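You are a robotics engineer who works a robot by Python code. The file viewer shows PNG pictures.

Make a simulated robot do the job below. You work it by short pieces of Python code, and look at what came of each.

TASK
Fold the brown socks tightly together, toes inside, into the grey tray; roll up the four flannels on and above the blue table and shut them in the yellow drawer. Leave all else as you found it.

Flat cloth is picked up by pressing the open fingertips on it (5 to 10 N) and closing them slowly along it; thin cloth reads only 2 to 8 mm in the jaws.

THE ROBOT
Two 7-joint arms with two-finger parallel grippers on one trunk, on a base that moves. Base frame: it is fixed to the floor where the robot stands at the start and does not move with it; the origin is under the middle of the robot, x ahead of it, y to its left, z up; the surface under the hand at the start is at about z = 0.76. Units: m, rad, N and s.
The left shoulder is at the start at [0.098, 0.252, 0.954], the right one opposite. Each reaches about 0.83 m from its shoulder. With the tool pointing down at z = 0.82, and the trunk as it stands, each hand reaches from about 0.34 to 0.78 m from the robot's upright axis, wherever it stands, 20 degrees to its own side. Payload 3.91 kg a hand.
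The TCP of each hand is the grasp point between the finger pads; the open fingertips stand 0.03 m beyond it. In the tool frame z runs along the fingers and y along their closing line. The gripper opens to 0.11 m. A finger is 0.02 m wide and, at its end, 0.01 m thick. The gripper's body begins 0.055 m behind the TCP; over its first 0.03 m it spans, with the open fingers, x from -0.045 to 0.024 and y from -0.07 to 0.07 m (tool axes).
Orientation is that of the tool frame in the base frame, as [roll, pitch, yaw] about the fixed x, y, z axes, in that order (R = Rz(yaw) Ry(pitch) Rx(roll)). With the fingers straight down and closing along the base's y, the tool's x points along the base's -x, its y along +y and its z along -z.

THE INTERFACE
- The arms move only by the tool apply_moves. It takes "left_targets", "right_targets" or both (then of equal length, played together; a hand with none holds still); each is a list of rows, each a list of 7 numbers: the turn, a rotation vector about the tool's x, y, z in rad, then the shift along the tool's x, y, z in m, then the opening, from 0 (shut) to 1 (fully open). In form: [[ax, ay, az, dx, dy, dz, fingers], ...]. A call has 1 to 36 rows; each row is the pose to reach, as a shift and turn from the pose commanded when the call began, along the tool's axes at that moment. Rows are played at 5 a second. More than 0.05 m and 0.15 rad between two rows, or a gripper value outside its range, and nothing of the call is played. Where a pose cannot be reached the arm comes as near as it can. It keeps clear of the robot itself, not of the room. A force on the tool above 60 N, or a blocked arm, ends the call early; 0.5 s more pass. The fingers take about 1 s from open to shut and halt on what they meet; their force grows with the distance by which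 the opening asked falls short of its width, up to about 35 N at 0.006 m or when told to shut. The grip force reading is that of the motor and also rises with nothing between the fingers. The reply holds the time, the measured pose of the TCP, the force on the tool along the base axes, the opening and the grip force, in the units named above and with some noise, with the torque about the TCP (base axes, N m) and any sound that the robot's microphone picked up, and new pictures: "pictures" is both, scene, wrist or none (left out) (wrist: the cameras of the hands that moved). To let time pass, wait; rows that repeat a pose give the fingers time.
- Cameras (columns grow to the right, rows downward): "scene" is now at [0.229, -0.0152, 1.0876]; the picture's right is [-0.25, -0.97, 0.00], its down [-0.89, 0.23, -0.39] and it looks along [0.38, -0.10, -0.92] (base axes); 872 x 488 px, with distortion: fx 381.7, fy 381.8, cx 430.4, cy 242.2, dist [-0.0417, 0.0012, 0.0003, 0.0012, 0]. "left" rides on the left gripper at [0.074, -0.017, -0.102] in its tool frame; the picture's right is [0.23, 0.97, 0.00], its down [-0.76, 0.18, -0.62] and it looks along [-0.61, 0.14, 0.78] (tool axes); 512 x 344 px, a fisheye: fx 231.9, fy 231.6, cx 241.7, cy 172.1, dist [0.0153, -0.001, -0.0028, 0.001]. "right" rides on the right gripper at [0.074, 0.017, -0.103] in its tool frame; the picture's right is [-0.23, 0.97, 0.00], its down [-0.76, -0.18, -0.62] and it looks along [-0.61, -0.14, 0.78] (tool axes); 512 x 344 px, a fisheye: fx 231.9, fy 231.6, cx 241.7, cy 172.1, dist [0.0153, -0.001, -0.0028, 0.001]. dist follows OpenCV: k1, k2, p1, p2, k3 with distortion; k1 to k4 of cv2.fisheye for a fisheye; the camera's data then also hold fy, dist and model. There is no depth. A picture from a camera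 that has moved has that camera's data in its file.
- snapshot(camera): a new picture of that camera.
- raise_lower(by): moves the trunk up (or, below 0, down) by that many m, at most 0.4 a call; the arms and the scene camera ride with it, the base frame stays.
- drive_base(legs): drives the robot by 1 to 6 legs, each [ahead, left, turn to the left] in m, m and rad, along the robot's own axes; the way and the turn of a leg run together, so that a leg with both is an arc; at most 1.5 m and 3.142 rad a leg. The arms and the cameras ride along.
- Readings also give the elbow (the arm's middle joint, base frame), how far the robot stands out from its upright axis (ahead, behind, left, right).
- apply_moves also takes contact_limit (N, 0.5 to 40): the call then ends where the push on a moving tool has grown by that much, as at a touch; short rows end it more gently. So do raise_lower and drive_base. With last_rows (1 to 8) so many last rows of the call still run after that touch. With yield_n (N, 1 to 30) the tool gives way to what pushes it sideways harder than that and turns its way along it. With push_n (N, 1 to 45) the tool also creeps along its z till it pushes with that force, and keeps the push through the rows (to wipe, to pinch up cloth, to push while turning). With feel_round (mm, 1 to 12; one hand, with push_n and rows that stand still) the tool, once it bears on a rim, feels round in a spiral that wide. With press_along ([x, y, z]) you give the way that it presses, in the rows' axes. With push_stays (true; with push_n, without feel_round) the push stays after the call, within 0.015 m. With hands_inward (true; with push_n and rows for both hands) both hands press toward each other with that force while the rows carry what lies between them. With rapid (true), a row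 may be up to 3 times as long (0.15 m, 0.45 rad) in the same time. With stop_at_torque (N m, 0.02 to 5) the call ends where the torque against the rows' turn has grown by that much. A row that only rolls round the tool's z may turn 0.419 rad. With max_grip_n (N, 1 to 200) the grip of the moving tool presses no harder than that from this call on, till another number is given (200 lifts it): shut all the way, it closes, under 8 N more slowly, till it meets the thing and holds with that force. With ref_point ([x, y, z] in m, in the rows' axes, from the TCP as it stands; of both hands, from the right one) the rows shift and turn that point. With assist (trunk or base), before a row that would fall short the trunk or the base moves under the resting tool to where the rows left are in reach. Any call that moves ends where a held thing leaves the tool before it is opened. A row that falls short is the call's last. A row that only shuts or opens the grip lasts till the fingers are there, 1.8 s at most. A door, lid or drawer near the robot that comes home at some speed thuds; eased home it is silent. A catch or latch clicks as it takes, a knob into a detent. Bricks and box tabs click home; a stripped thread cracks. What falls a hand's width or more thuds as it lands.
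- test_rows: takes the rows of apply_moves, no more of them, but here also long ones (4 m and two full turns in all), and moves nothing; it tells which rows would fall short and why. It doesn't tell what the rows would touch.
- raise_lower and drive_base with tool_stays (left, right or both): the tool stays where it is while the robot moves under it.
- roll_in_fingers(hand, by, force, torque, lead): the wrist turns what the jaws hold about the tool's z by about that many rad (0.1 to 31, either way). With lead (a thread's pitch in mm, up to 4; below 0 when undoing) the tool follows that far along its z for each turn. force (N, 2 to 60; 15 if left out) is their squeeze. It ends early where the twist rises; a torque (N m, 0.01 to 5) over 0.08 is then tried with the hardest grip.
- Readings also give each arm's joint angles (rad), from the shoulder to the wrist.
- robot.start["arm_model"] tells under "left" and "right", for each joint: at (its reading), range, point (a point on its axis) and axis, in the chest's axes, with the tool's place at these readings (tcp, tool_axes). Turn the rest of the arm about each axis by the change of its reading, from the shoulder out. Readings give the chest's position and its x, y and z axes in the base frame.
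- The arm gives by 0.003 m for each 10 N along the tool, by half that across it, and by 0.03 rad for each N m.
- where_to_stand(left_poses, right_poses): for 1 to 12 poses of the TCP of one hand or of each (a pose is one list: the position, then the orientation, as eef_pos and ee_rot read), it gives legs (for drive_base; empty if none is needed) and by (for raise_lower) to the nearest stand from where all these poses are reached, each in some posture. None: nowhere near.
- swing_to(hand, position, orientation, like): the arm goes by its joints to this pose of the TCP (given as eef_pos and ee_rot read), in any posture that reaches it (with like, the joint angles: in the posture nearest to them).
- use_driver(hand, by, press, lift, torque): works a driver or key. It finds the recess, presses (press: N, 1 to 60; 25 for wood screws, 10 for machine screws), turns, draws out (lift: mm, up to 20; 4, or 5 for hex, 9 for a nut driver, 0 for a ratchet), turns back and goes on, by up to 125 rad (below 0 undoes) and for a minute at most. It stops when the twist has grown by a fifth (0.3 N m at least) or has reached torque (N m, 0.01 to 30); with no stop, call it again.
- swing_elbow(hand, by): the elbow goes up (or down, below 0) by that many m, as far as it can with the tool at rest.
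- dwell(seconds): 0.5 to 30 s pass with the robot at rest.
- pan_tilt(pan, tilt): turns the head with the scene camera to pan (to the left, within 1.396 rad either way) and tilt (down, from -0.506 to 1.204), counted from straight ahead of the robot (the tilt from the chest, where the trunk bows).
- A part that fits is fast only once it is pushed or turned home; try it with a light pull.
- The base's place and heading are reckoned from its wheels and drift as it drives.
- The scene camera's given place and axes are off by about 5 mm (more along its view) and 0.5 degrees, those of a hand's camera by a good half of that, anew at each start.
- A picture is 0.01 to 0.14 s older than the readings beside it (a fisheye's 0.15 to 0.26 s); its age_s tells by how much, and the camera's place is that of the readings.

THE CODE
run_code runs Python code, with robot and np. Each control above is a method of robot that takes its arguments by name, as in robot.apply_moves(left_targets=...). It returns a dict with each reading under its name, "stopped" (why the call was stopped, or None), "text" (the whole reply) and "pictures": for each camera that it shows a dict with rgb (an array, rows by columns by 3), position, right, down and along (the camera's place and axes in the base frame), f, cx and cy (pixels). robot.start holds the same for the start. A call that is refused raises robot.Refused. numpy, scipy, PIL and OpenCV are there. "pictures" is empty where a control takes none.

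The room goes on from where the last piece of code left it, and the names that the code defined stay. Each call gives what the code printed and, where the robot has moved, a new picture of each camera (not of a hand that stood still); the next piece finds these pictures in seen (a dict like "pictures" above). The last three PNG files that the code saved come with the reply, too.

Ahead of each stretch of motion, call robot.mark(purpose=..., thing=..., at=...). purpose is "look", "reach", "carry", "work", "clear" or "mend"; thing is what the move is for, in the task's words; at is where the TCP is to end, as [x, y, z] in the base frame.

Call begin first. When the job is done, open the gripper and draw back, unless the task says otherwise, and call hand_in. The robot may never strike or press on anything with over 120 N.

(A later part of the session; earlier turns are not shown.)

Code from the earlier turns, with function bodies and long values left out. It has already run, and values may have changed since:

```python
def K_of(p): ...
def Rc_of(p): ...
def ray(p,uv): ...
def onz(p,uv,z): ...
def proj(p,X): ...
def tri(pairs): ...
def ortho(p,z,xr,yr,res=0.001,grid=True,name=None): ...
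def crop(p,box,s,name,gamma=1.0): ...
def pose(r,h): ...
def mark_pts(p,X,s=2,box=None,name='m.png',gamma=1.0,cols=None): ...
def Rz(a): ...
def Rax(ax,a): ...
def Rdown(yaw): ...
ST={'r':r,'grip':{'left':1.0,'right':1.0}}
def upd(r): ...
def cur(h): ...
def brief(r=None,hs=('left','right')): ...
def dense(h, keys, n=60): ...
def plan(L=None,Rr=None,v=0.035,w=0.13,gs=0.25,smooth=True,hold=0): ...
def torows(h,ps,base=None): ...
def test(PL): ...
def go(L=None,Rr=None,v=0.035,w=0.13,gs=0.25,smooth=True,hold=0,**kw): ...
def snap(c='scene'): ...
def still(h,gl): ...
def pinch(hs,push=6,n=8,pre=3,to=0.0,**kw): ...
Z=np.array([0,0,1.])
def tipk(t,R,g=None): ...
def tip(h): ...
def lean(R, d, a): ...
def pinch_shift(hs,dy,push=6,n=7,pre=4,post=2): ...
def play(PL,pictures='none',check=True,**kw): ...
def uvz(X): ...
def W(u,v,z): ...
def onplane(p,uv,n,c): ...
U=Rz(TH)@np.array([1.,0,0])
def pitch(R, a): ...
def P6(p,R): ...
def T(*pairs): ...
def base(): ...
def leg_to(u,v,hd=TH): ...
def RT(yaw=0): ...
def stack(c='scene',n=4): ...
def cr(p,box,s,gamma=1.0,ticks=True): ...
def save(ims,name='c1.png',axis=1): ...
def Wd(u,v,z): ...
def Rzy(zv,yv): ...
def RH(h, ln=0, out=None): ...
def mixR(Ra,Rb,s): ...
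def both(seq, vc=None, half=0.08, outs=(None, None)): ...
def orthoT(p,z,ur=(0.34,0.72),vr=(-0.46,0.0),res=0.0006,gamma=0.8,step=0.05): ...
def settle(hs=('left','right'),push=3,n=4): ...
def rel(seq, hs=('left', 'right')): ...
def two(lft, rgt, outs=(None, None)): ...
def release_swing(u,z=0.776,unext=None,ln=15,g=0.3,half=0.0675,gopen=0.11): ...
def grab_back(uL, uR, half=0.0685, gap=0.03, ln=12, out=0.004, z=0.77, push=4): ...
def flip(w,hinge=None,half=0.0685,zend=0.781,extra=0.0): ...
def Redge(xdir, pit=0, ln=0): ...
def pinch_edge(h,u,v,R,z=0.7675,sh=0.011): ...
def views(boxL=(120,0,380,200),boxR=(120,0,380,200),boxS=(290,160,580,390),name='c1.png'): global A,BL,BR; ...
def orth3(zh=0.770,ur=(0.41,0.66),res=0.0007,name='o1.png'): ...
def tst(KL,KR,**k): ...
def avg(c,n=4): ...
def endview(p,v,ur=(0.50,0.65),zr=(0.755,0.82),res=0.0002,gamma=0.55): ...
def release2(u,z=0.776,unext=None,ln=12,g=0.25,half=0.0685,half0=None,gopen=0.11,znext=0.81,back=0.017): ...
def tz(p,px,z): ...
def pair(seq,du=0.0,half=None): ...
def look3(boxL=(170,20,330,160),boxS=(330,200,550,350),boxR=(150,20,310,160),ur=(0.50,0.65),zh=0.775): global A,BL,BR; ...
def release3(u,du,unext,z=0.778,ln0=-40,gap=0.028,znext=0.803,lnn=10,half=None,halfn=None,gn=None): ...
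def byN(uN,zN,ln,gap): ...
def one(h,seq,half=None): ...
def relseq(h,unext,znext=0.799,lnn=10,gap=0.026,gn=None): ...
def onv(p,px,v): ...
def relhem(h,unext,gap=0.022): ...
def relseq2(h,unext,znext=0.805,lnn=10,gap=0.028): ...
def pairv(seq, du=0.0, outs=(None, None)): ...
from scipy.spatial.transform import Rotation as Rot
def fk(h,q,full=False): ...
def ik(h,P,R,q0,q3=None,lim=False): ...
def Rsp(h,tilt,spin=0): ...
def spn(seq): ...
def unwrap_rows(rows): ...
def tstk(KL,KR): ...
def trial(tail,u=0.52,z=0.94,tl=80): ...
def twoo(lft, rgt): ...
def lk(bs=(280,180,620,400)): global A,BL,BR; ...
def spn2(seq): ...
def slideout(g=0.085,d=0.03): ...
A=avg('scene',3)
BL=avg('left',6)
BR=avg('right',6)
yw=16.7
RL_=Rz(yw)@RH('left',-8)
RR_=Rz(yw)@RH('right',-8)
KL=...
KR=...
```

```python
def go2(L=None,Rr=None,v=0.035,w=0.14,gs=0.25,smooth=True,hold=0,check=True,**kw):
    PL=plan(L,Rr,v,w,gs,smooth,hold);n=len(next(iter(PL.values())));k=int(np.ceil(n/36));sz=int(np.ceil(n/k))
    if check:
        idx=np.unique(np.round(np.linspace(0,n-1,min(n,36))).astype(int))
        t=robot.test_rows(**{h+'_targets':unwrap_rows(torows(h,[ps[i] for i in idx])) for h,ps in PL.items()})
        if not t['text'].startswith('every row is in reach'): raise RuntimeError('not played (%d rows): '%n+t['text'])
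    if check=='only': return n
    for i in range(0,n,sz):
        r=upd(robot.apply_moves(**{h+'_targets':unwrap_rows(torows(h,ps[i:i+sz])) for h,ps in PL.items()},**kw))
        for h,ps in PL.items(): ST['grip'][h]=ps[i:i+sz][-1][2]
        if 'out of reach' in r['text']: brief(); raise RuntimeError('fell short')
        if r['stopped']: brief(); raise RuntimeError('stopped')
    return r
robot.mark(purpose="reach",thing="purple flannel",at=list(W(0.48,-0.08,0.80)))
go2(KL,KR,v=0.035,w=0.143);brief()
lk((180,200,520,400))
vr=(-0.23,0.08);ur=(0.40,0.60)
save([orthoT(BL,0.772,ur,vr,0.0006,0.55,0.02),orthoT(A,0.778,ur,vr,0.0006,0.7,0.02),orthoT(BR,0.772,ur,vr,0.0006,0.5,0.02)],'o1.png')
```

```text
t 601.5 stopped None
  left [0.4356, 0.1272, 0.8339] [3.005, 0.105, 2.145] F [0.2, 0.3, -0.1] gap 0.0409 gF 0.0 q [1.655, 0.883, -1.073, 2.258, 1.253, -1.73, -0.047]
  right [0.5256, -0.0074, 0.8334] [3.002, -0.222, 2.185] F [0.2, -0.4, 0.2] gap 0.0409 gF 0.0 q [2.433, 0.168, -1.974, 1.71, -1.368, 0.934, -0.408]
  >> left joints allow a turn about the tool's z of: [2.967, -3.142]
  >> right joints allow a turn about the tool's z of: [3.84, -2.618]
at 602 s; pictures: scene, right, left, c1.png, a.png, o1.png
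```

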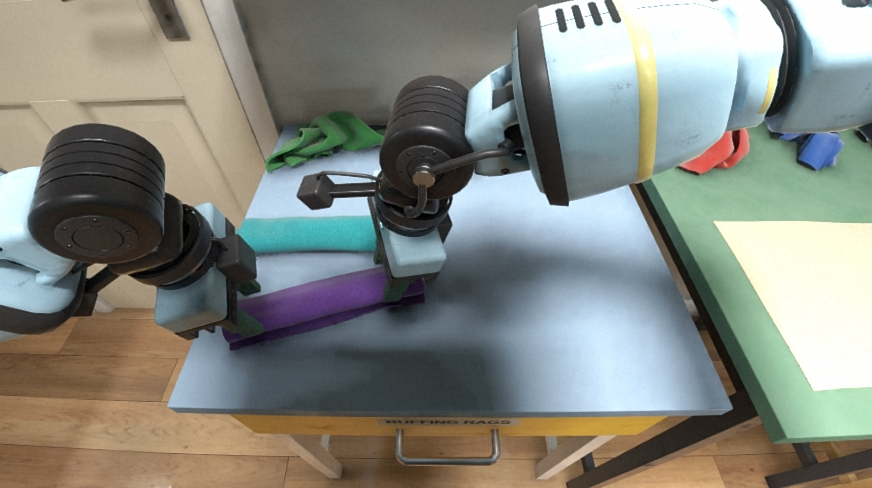

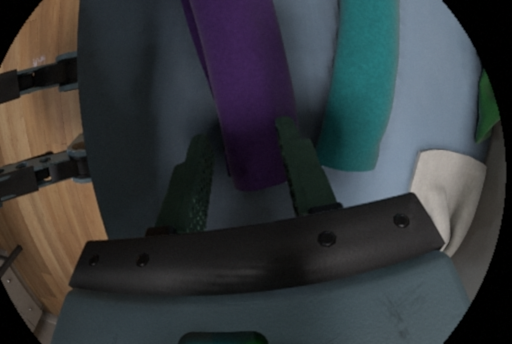

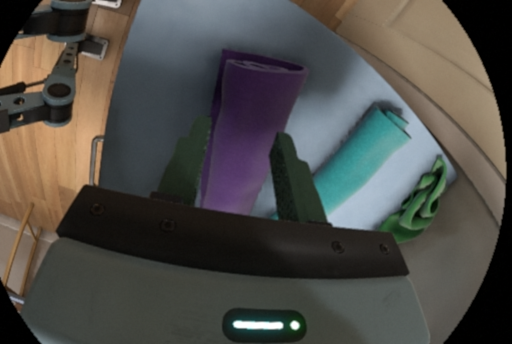

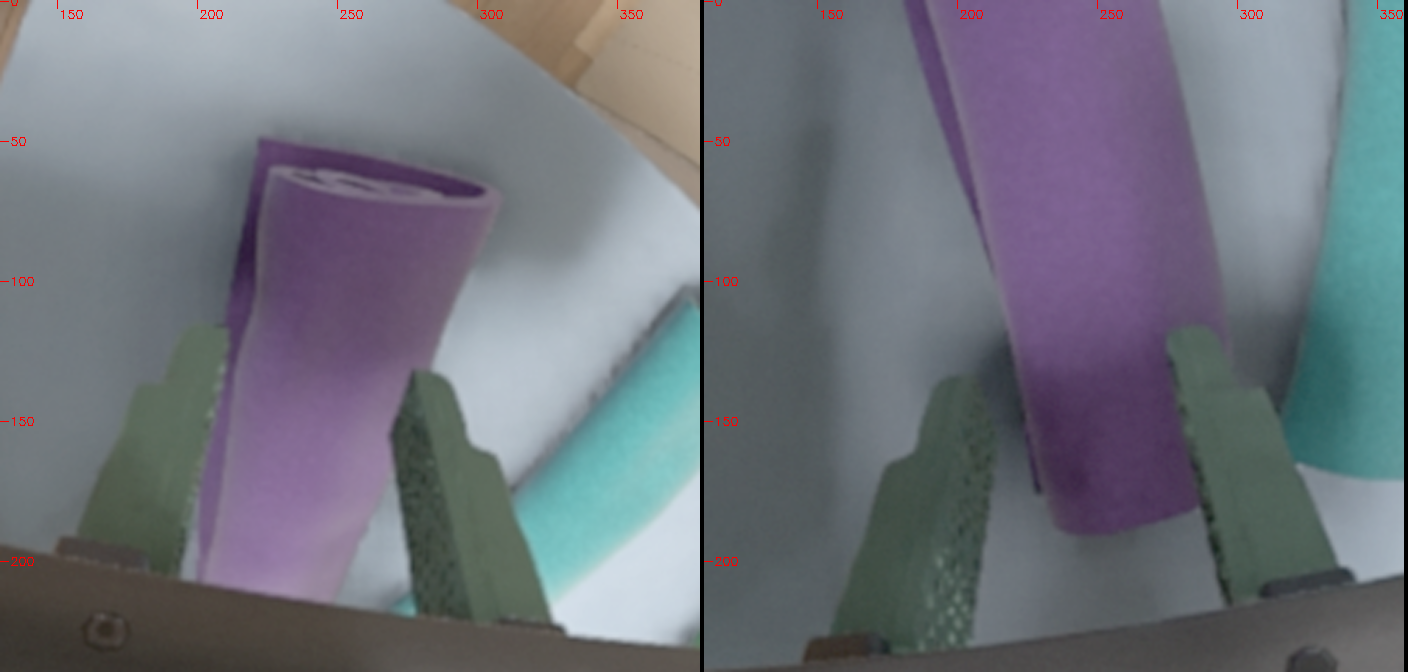

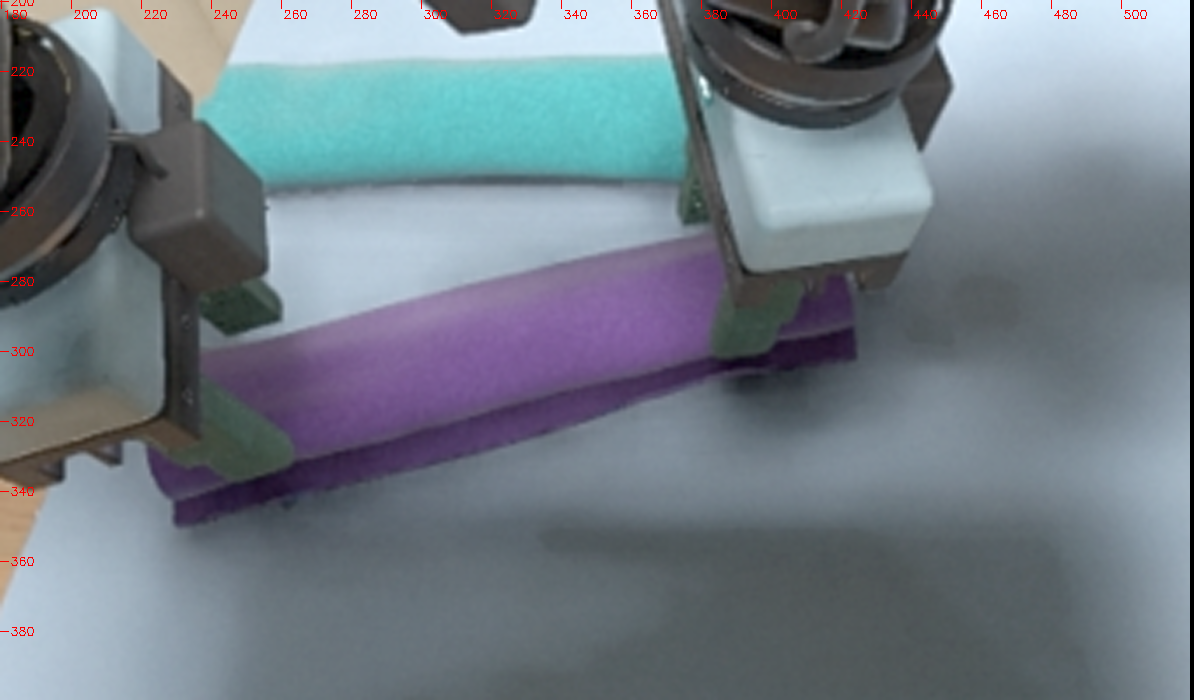

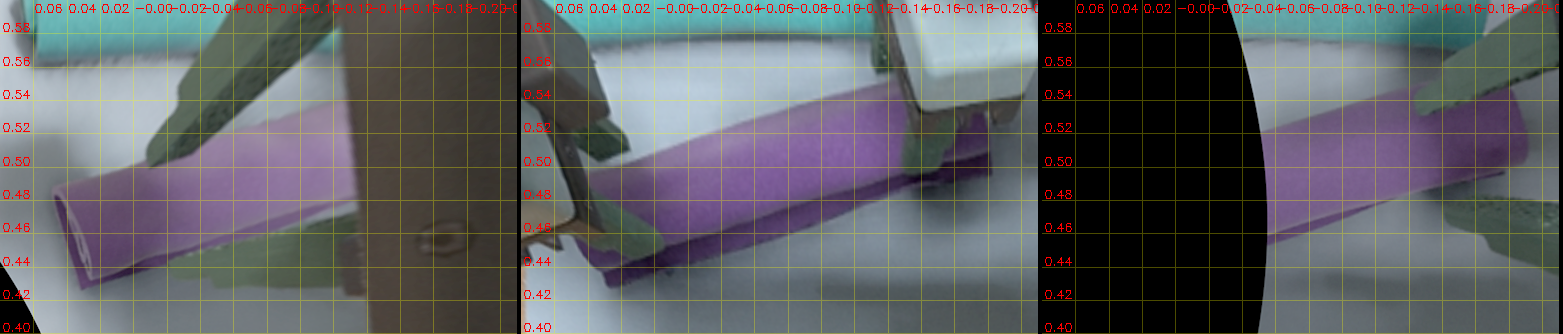

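```python
KL=[tipk(W(0.458,-0.008,0.7728),RL_,0.365)];KR=[tipk(W(0.502,-0.154,0.7738),RR_,0.365)]
robot.mark(purpose="reach",thing="purple flannel",at=list(W(0.48,-0.08,0.80)))
go(KL,KR,v=0.012);brief()
nn=Wd(np.cos(np.radians(yw)),np.sin(np.radians(yw)),0)
KL=[tipk(W(0.458,-0.008,0.7735)+nn*0.013,RL_,0.07)];KR=[tipk(W(0.502,-0.154,0.7745)+nn*0.013,RR_,0.07)]
go(KL,KR,v=0.012,gs=0.05,hold=1);brief()
lk((180,200,520,400))
```

```text
t 602.7 stopped None
  left [0.4356, 0.1263, 0.7995] [3.004, 0.105, 2.145] F [-0.2, 0.1, 2.9] gap 0.0409 gF 0.1 q [1.585, 0.887, -1.117, 2.243, 1.161, -1.667, -0.066]
  right [0.5259, -0.0073, 0.8002] [2.997, -0.23, 2.195] F [0.2, 0.0, 2.2] gap 0.0409 gF 0.0 q [2.386, 0.15, -2.028, 1.698, -1.417, 0.864, -0.401]
  >> left joints allow a turn about the tool's z of: [2.967, -3.142]
  >> right joints allow a turn about the tool's z of: [4.014, -2.618]
t 604.6 stopped None
  left [0.4459, 0.1328, 0.8006] [3.0, 0.106, 2.143] F [-0.6, -1.6, 7.5] gap 0.0095 gF 17.8 q [1.593, 0.883, -1.11, 2.203, 1.164, -1.66, -0.103]
  right [0.5344, -0.0008, 0.8009] [2.995, -0.222, 2.192] F [-1.1, -0.8, 5.8] gap 0.0106 gF 17.1 q [2.377, 0.134, -2.019, 1.649, -1.403, 0.883, -0.431]
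  >> left joints allow a turn about the tool's z of: [2.967, -3.316]
  >> right joints allow a turn about the tool's z of: [4.014, -2.443]
at 605 s; pictures: scene, right, left, c1.png, a.png
```

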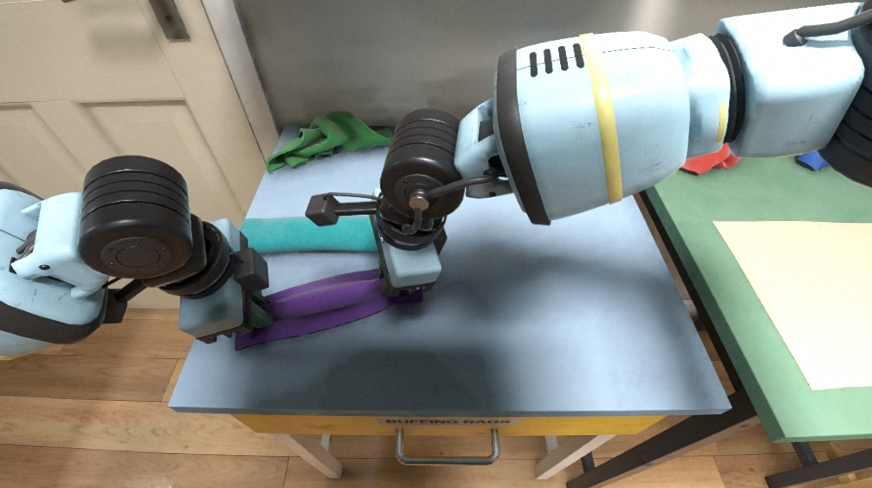

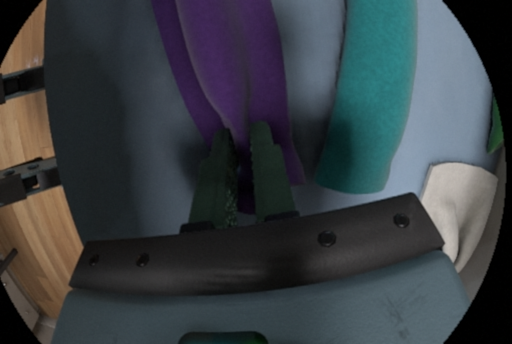

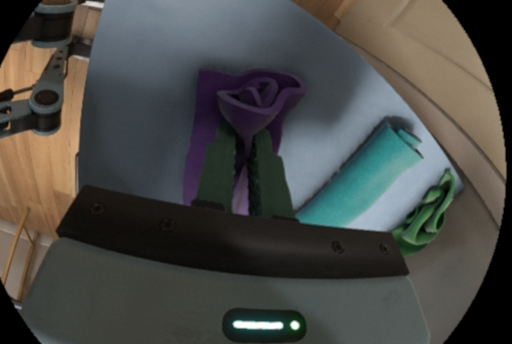

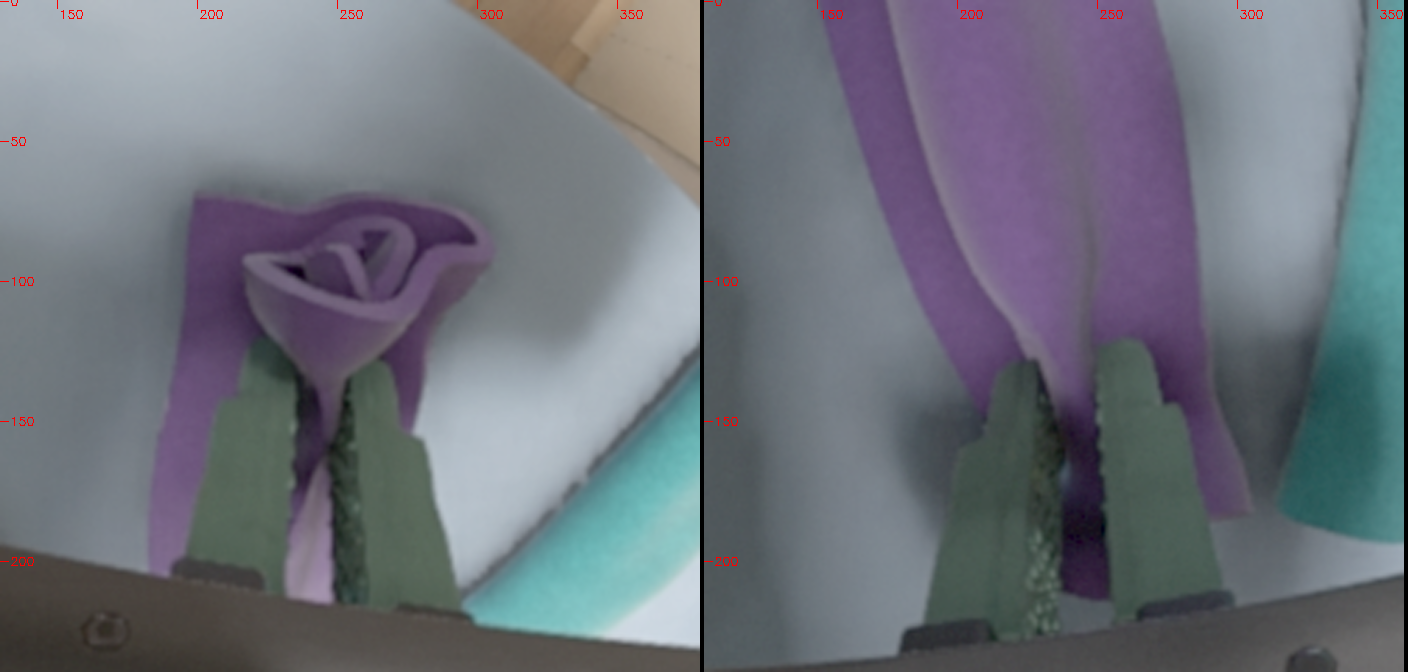

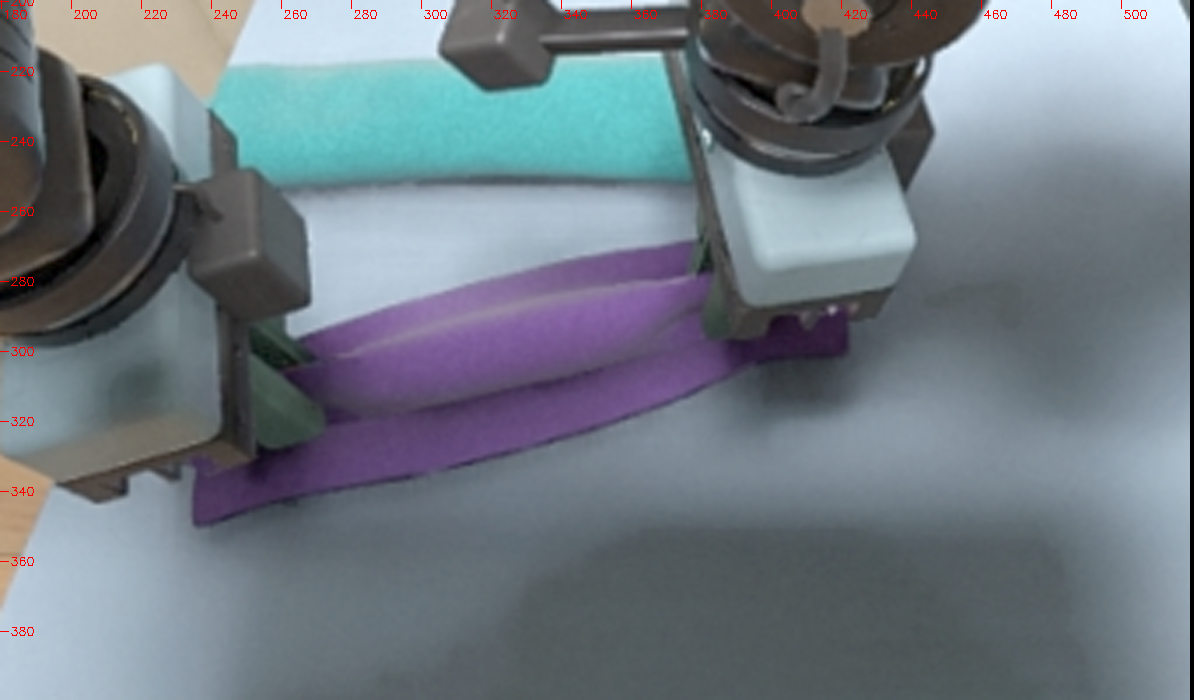

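```python
VC=-0.335;hf=0.0763;g=0.07
pl=tip('left');pr=tip('right')
KL=[tipk(pl+Z*0.035+U*0.003,RL_,g),tipk(W(0.468,-0.04,0.87),Rz(11)@RH('left',-4),g),tipk(W(0.465,-0.17,0.885),Rz(3)@RH('left',0),g),tipk(W(0.46,VC+hf,0.872),RH('left',3),g)]
KR=[tipk(pr+Z*0.035+U*0.003,RR_,g),tipk(W(0.497,-0.19,0.87),Rz(11)@RH('right',-4),g),tipk(W(0.473,-0.322,0.885),Rz(3)@RH('right',0),g),tipk(W(0.46,VC-hf,0.872),RH('right',3),g)]
robot.mark(purpose="carry",thing="purple flannel",at=list(W(0.46,VC,0.90)))
go2(KL,KR,v=0.026);brief()
lk((380,170,720,400))
```

```text
t 608.1 stopped None
  left [0.5165, -0.1102, 0.8942] [-3.096, 0.099, 1.871] F [0.3, 0.2, 0.2] gap 0.0092 gF 17.2 q [2.028, 0.141, -1.318, 1.709, 1.525, -1.721, -0.024]
  right [0.5642, -0.2639, 0.8953] [-3.089, -0.229, 1.854] F [0.6, -0.6, 0.3] gap 0.0101 gF 15.1 q [2.585, 0.942, -1.977, 2.093, -1.218, 1.23, -0.515]
  >> left joints allow a turn about the tool's z of: [2.967, -2.967]
  >> right joints allow a turn about the tool's z of: [3.665, -2.443]
at 608 s; pictures: scene, right, left, c1.png, a.png
```

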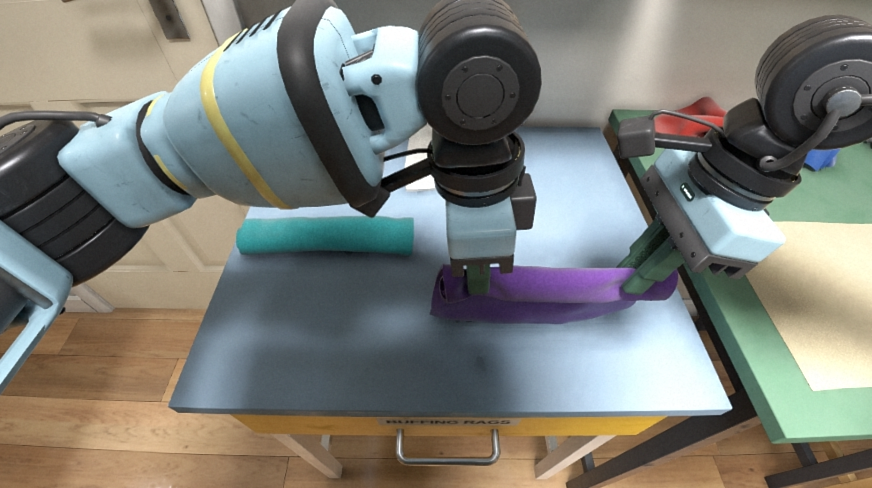

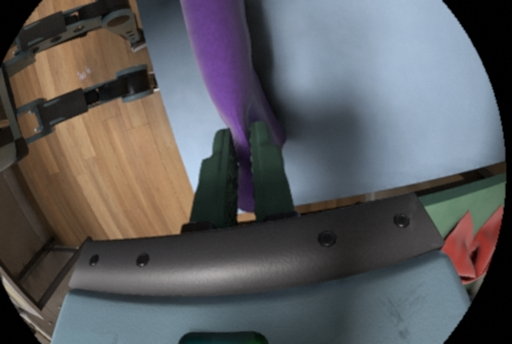

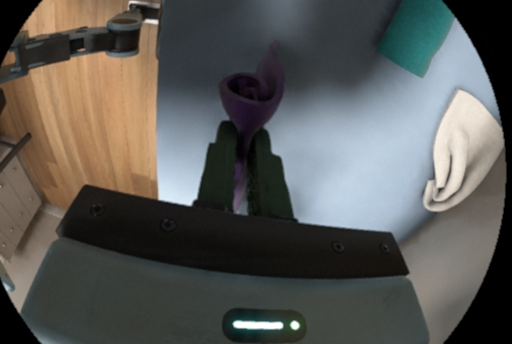

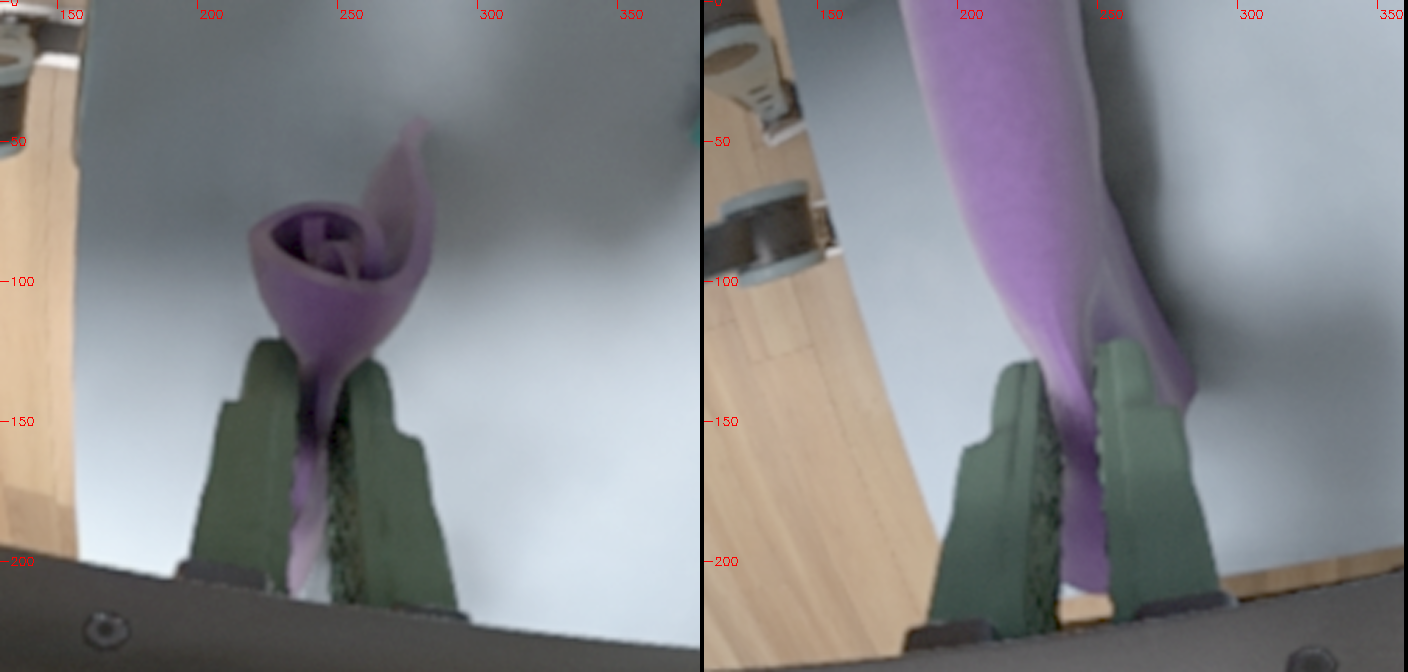

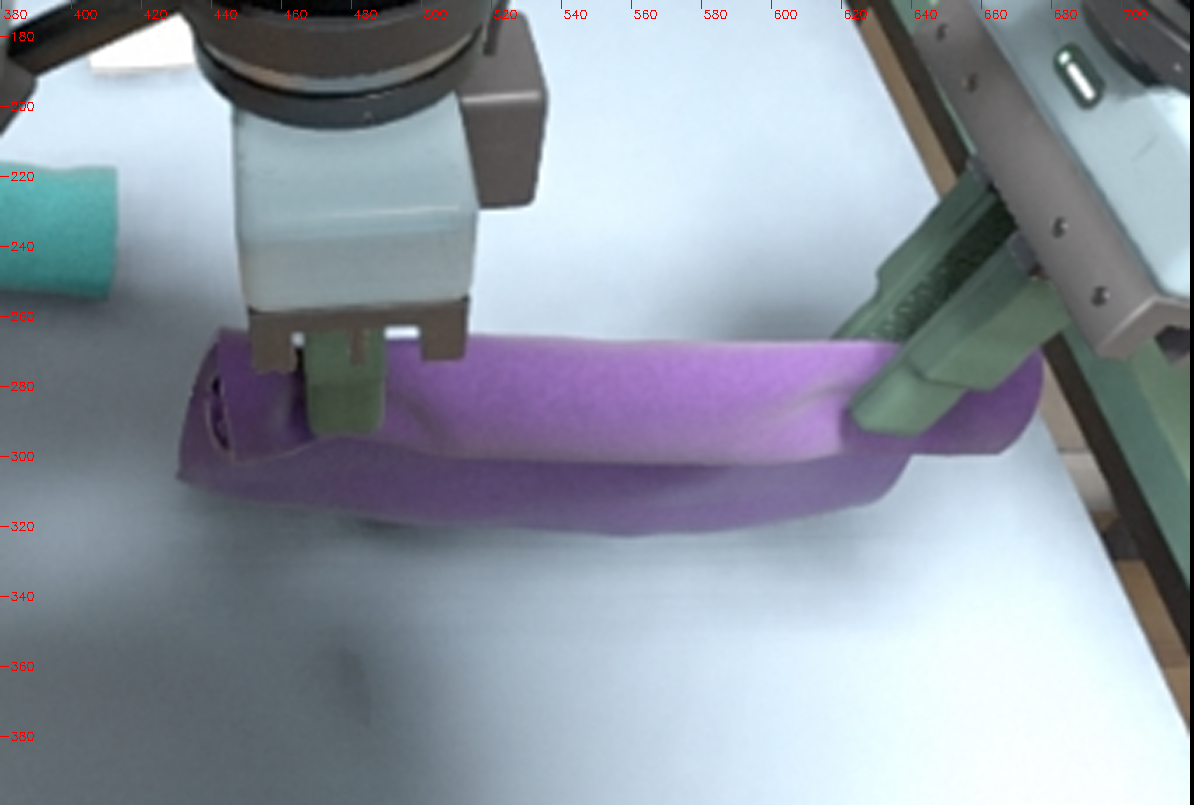

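```python
seq=[(0.485,VC,0.85,7,g),(0.52,VC,0.82,14,g),(0.553,VC,0.795,21,g),(0.565,VC,0.786,24,g)]
KL,KR=pairv(seq)
robot.mark(purpose="work",thing="purple flannel",at=list(W(0.565,VC,0.81)))
go2(KL,KR,v=0.016)
seq=[(0.571,VC,0.786,23,0.22),(0.578,VC,0.795,20,0.36),(0.568,VC,0.825,12,0.36),(0.52,VC,0.825,3,0.29),(0.485,VC,0.80,0,0.275)]
KL,KR=pairv(seq)
robot.mark(purpose="reach",thing="edge of the purple flannel",at=list(W(0.48,VC,0.795)))
go2(KL,KR,v=0.02,gs=0.08);brief()
lk((380,170,720,400));orth3(zh=0.766,ur=(0.42,0.68),res=0.0006)
```

```text
t 614.0 stopped None
  left [0.5383, -0.1022, 0.8258] [-3.138, 0.107, 1.869] F [0.2, 0.2, 0.0] gap 0.0311 gF 0.0 q [1.944, 0.161, -1.421, 1.66, 1.389, -1.597, -0.103]
  right [0.5861, -0.2579, 0.8257] [-3.135, -0.23, 1.864] F [0.5, -0.2, -0.1] gap 0.0294 gF 0.0 q [2.466, 0.899, -2.068, 2.037, -1.375, 1.065, -0.534]
  >> left joints allow a turn about the tool's z of: [2.793, -3.142]
  >> right joints allow a turn about the tool's z of: [3.665, -2.443]
at 614 s; pictures: scene, right, left, c1.png, a.png, o1.png
```

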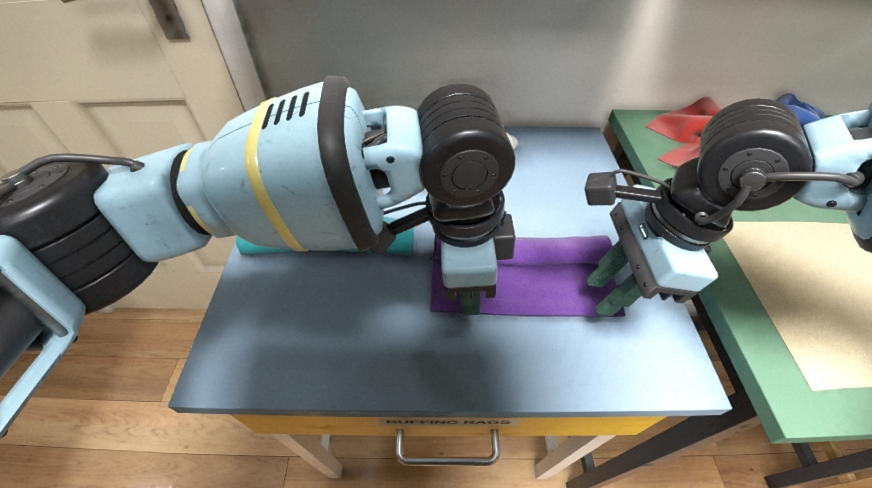

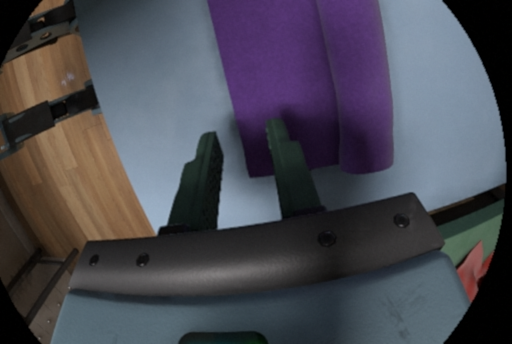

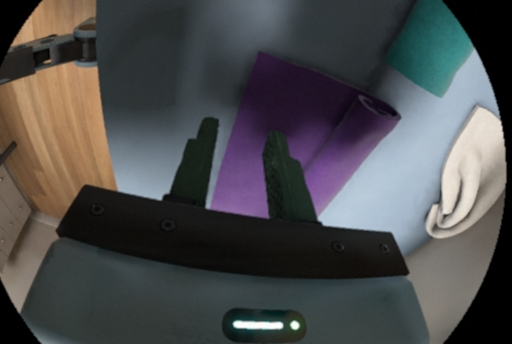

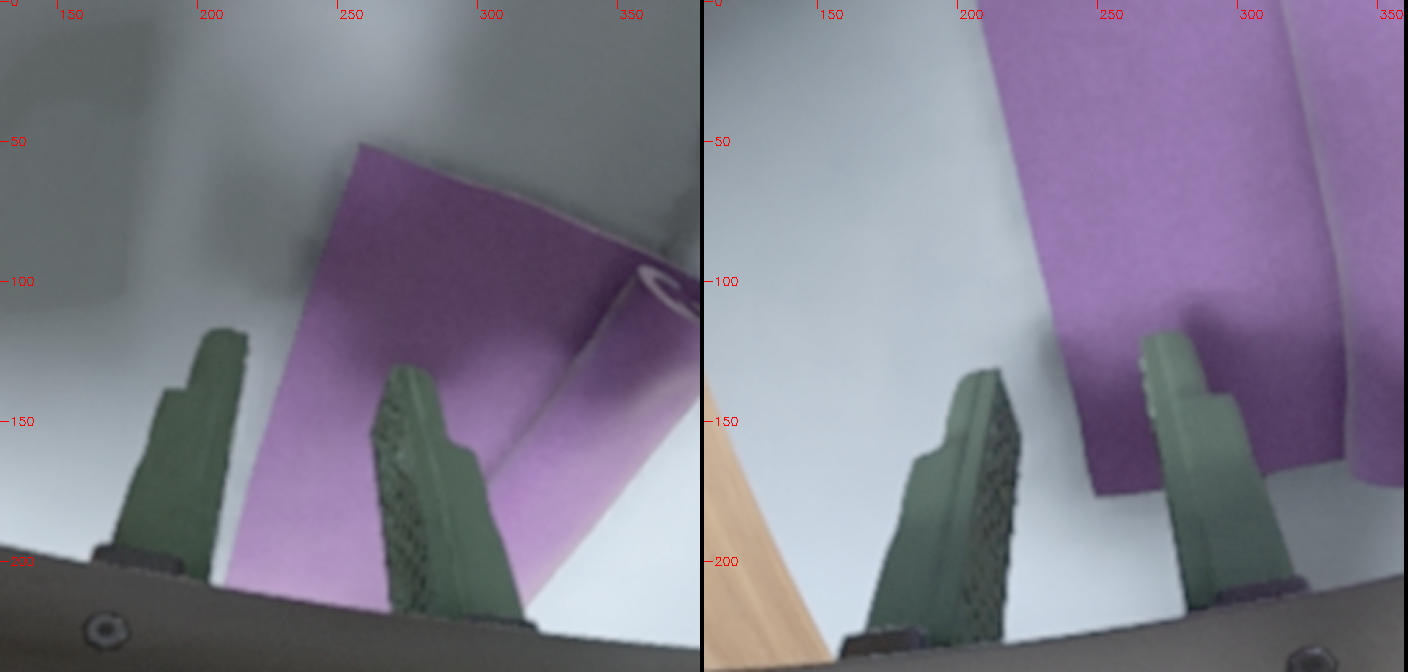

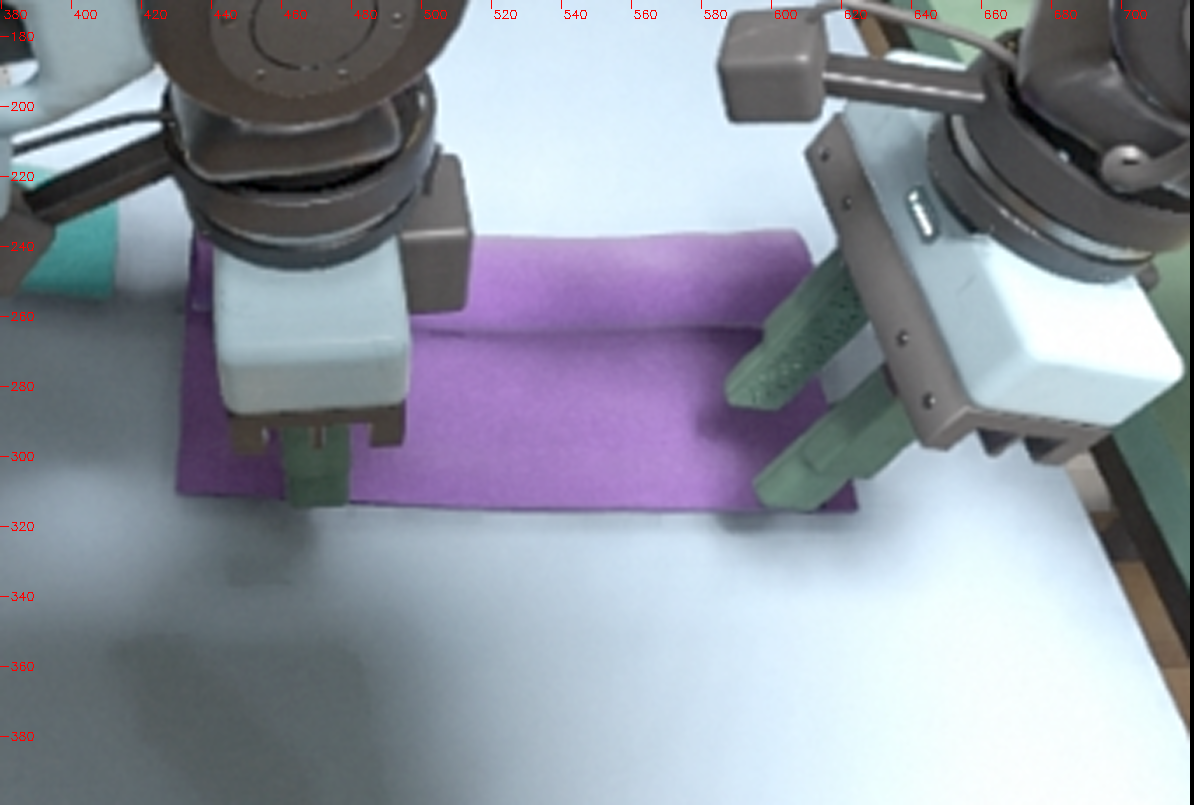

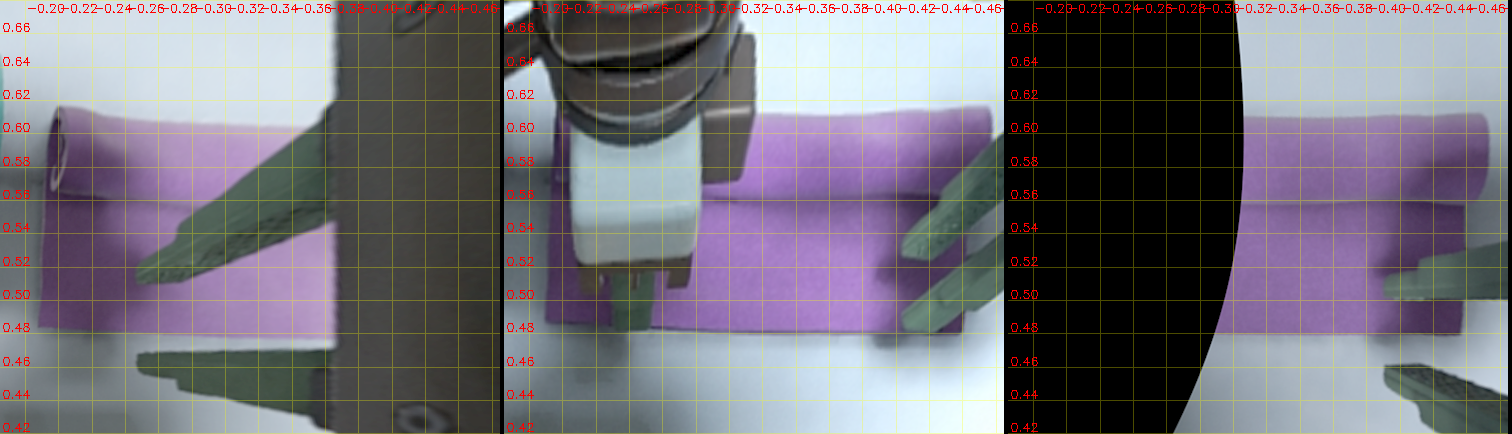

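```python
VC=-0.333;hf=0.076
KL,KR=two([(0.4885,VC+hf,0.782,0,0.275),(0.4885,VC+hf,0.7675,0,0.275)],[(0.4875,VC-hf,0.782,0,0.275),(0.4875,VC-hf,0.7683,0,0.275)])
robot.mark(purpose="reach",thing="edge of the purple flannel",at=list(W(0.488,VC,0.793)))
go(KL,KR,v=0.014)
r=pinch_shift(['left','right'],0.010,push=4);brief()
seq=[(0.50,VC,0.82,0,0),(0.48,VC,0.92,0,0),(0.42,VC,0.99,0,0),(0.35,VC,0.992,0,0),(0.31,VC,0.975,2,0),(0.315,VC,0.958,3,0),(0.36,VC,0.955,0,0),(0.44,VC,0.956,-4,0),(0.52,VC,0.958,-8,0),(0.585,VC,0.960,-12,0)]
KL,KR=pairv(seq);print(tst(KL,KR))
lk((380,170,720,400))
```

```text
t 618.0 stopped None
  left [0.5513, -0.0983, 0.7926] [-3.14, 0.108, 1.866] F [-1.0, 0.1, 3.9] gap 0.0034 gF 34.7 q [1.894, 0.154, -1.449, 1.593, 1.339, -1.548, -0.166]
  right [0.596, -0.2498, 0.7925] [3.136, -0.225, 1.87] F [-0.4, 0.3, 3.9] gap 0.0039 gF 11.4 q [2.386, 0.855, -2.077, 1.979, -1.438, 1.011, -0.536]
  >> left joints allow a turn about the tool's z of: [2.793, -3.316]
  >> right joints allow a turn about the tool's z of: [3.665, -2.443]
(20, 'every row is in reach')
at 618 s; pictures: scene, right, left, c1.png, a.png
```

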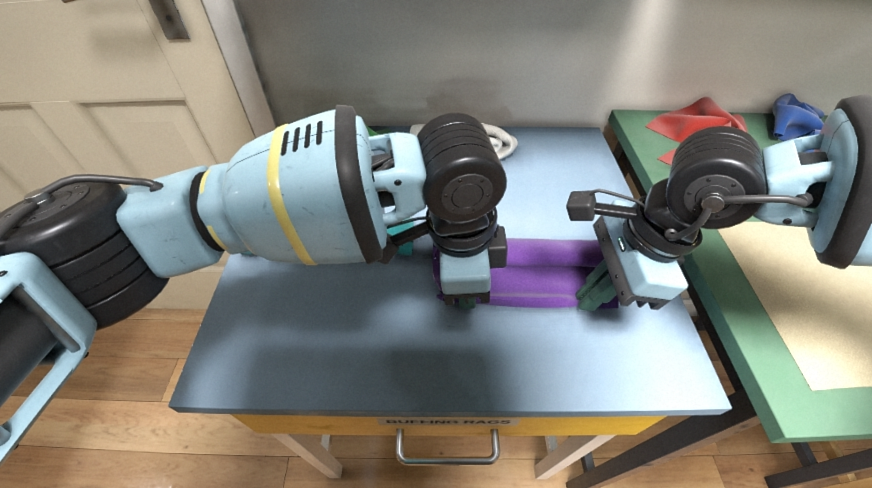

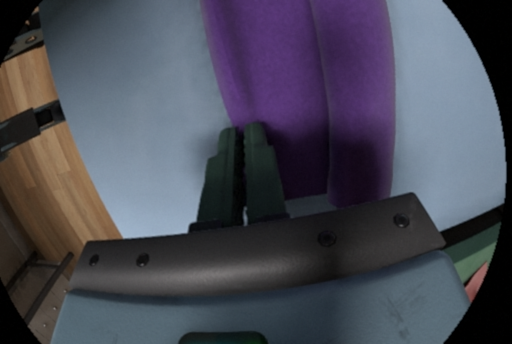

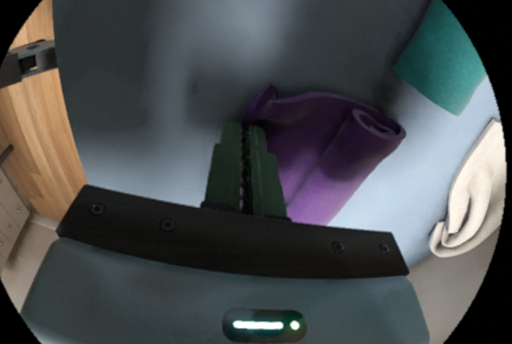

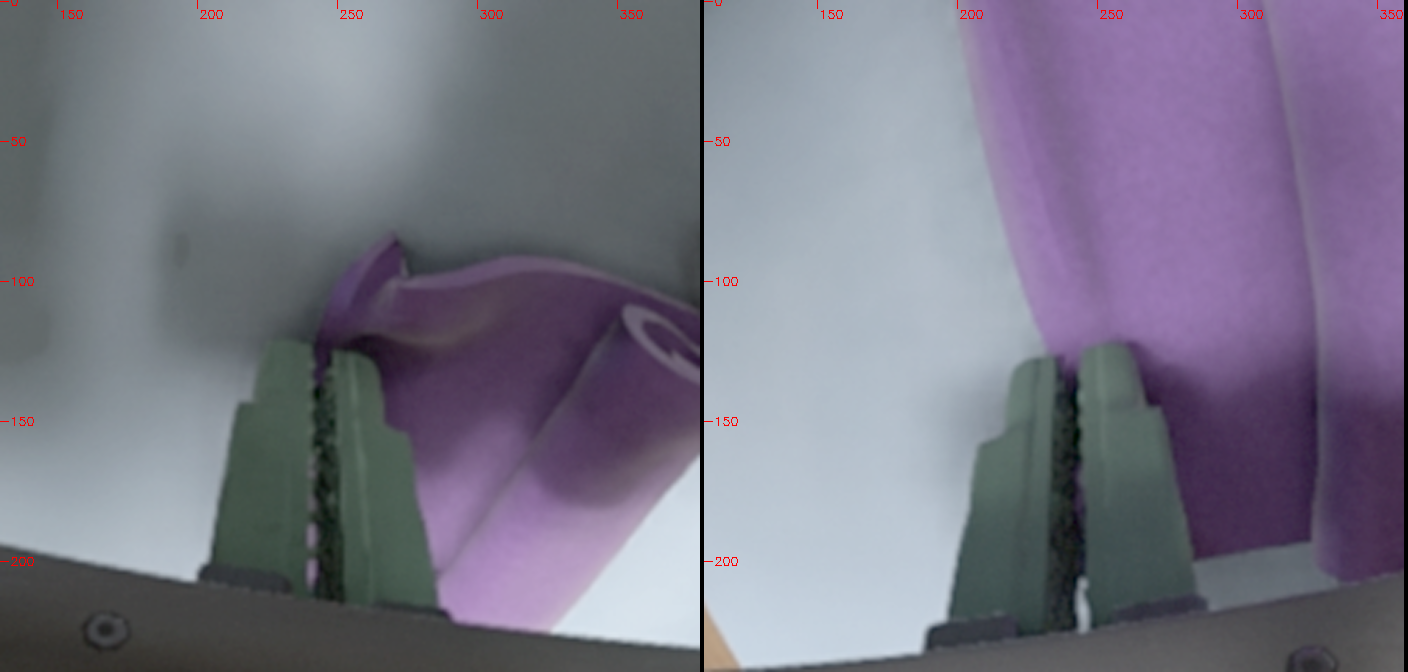

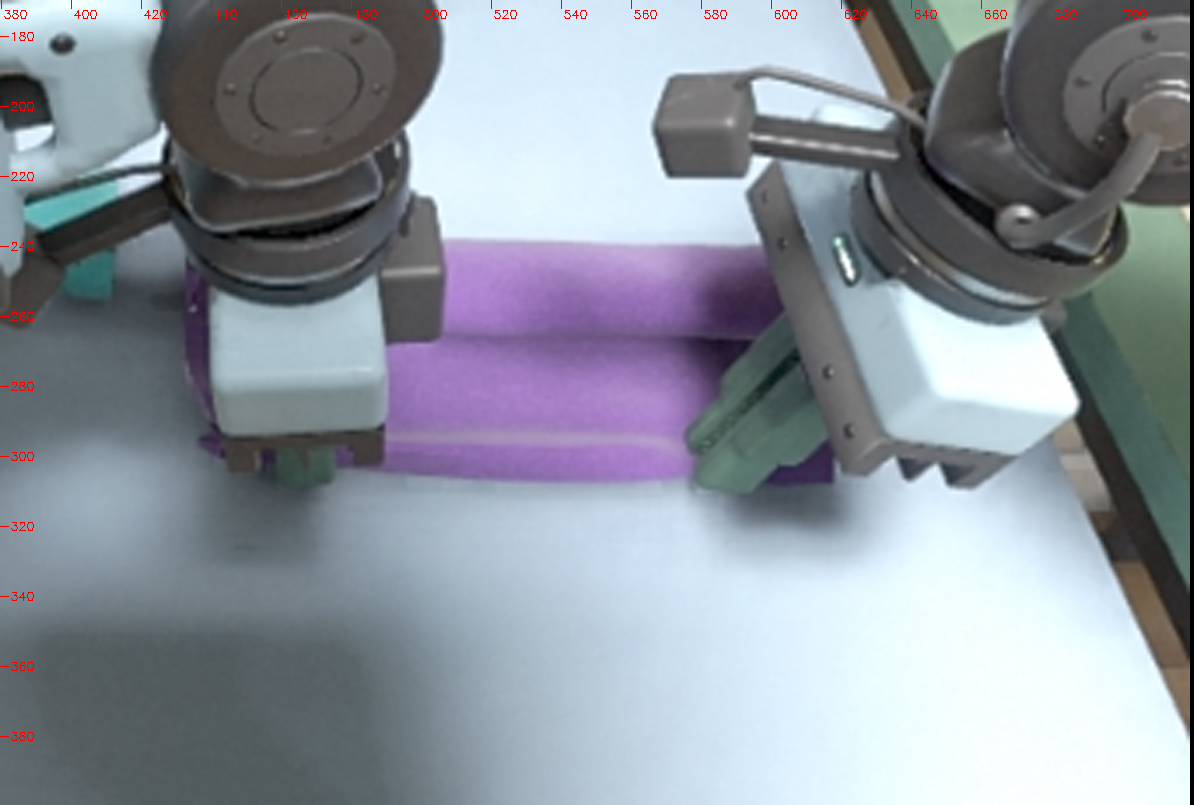

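```python
robot.mark(purpose="work",thing="purple flannel",at=list(W(0.58,VC,0.985)))
go2(KL,KR,v=0.028);brief()
lk((380,60,740,340))
```

```text
t 623.5 stopped None
  left [0.629, -0.0741, 0.9834] [2.934, 0.105, 1.841] F [0.7, -1.3, -0.3] gap 0.0031 gF 35.5 q [2.304, 0.094, -1.395, 1.356, 1.515, -1.625, -0.326]
  right [0.6775, -0.2269, 0.9819] [2.934, -0.227, 1.913] F [-0.2, 1.1, -0.3] gap 0.0039 gF 11.6 q [2.395, 0.819, -1.541, 1.737, -1.395, 1.44, -0.651]
  >> left joints allow a turn about the tool's z of: [2.618, -3.316]
  >> right joints allow a turn about the tool's z of: [3.665, -2.269]
at 624 s; pictures: scene, right, left, c1.png, a.png
```

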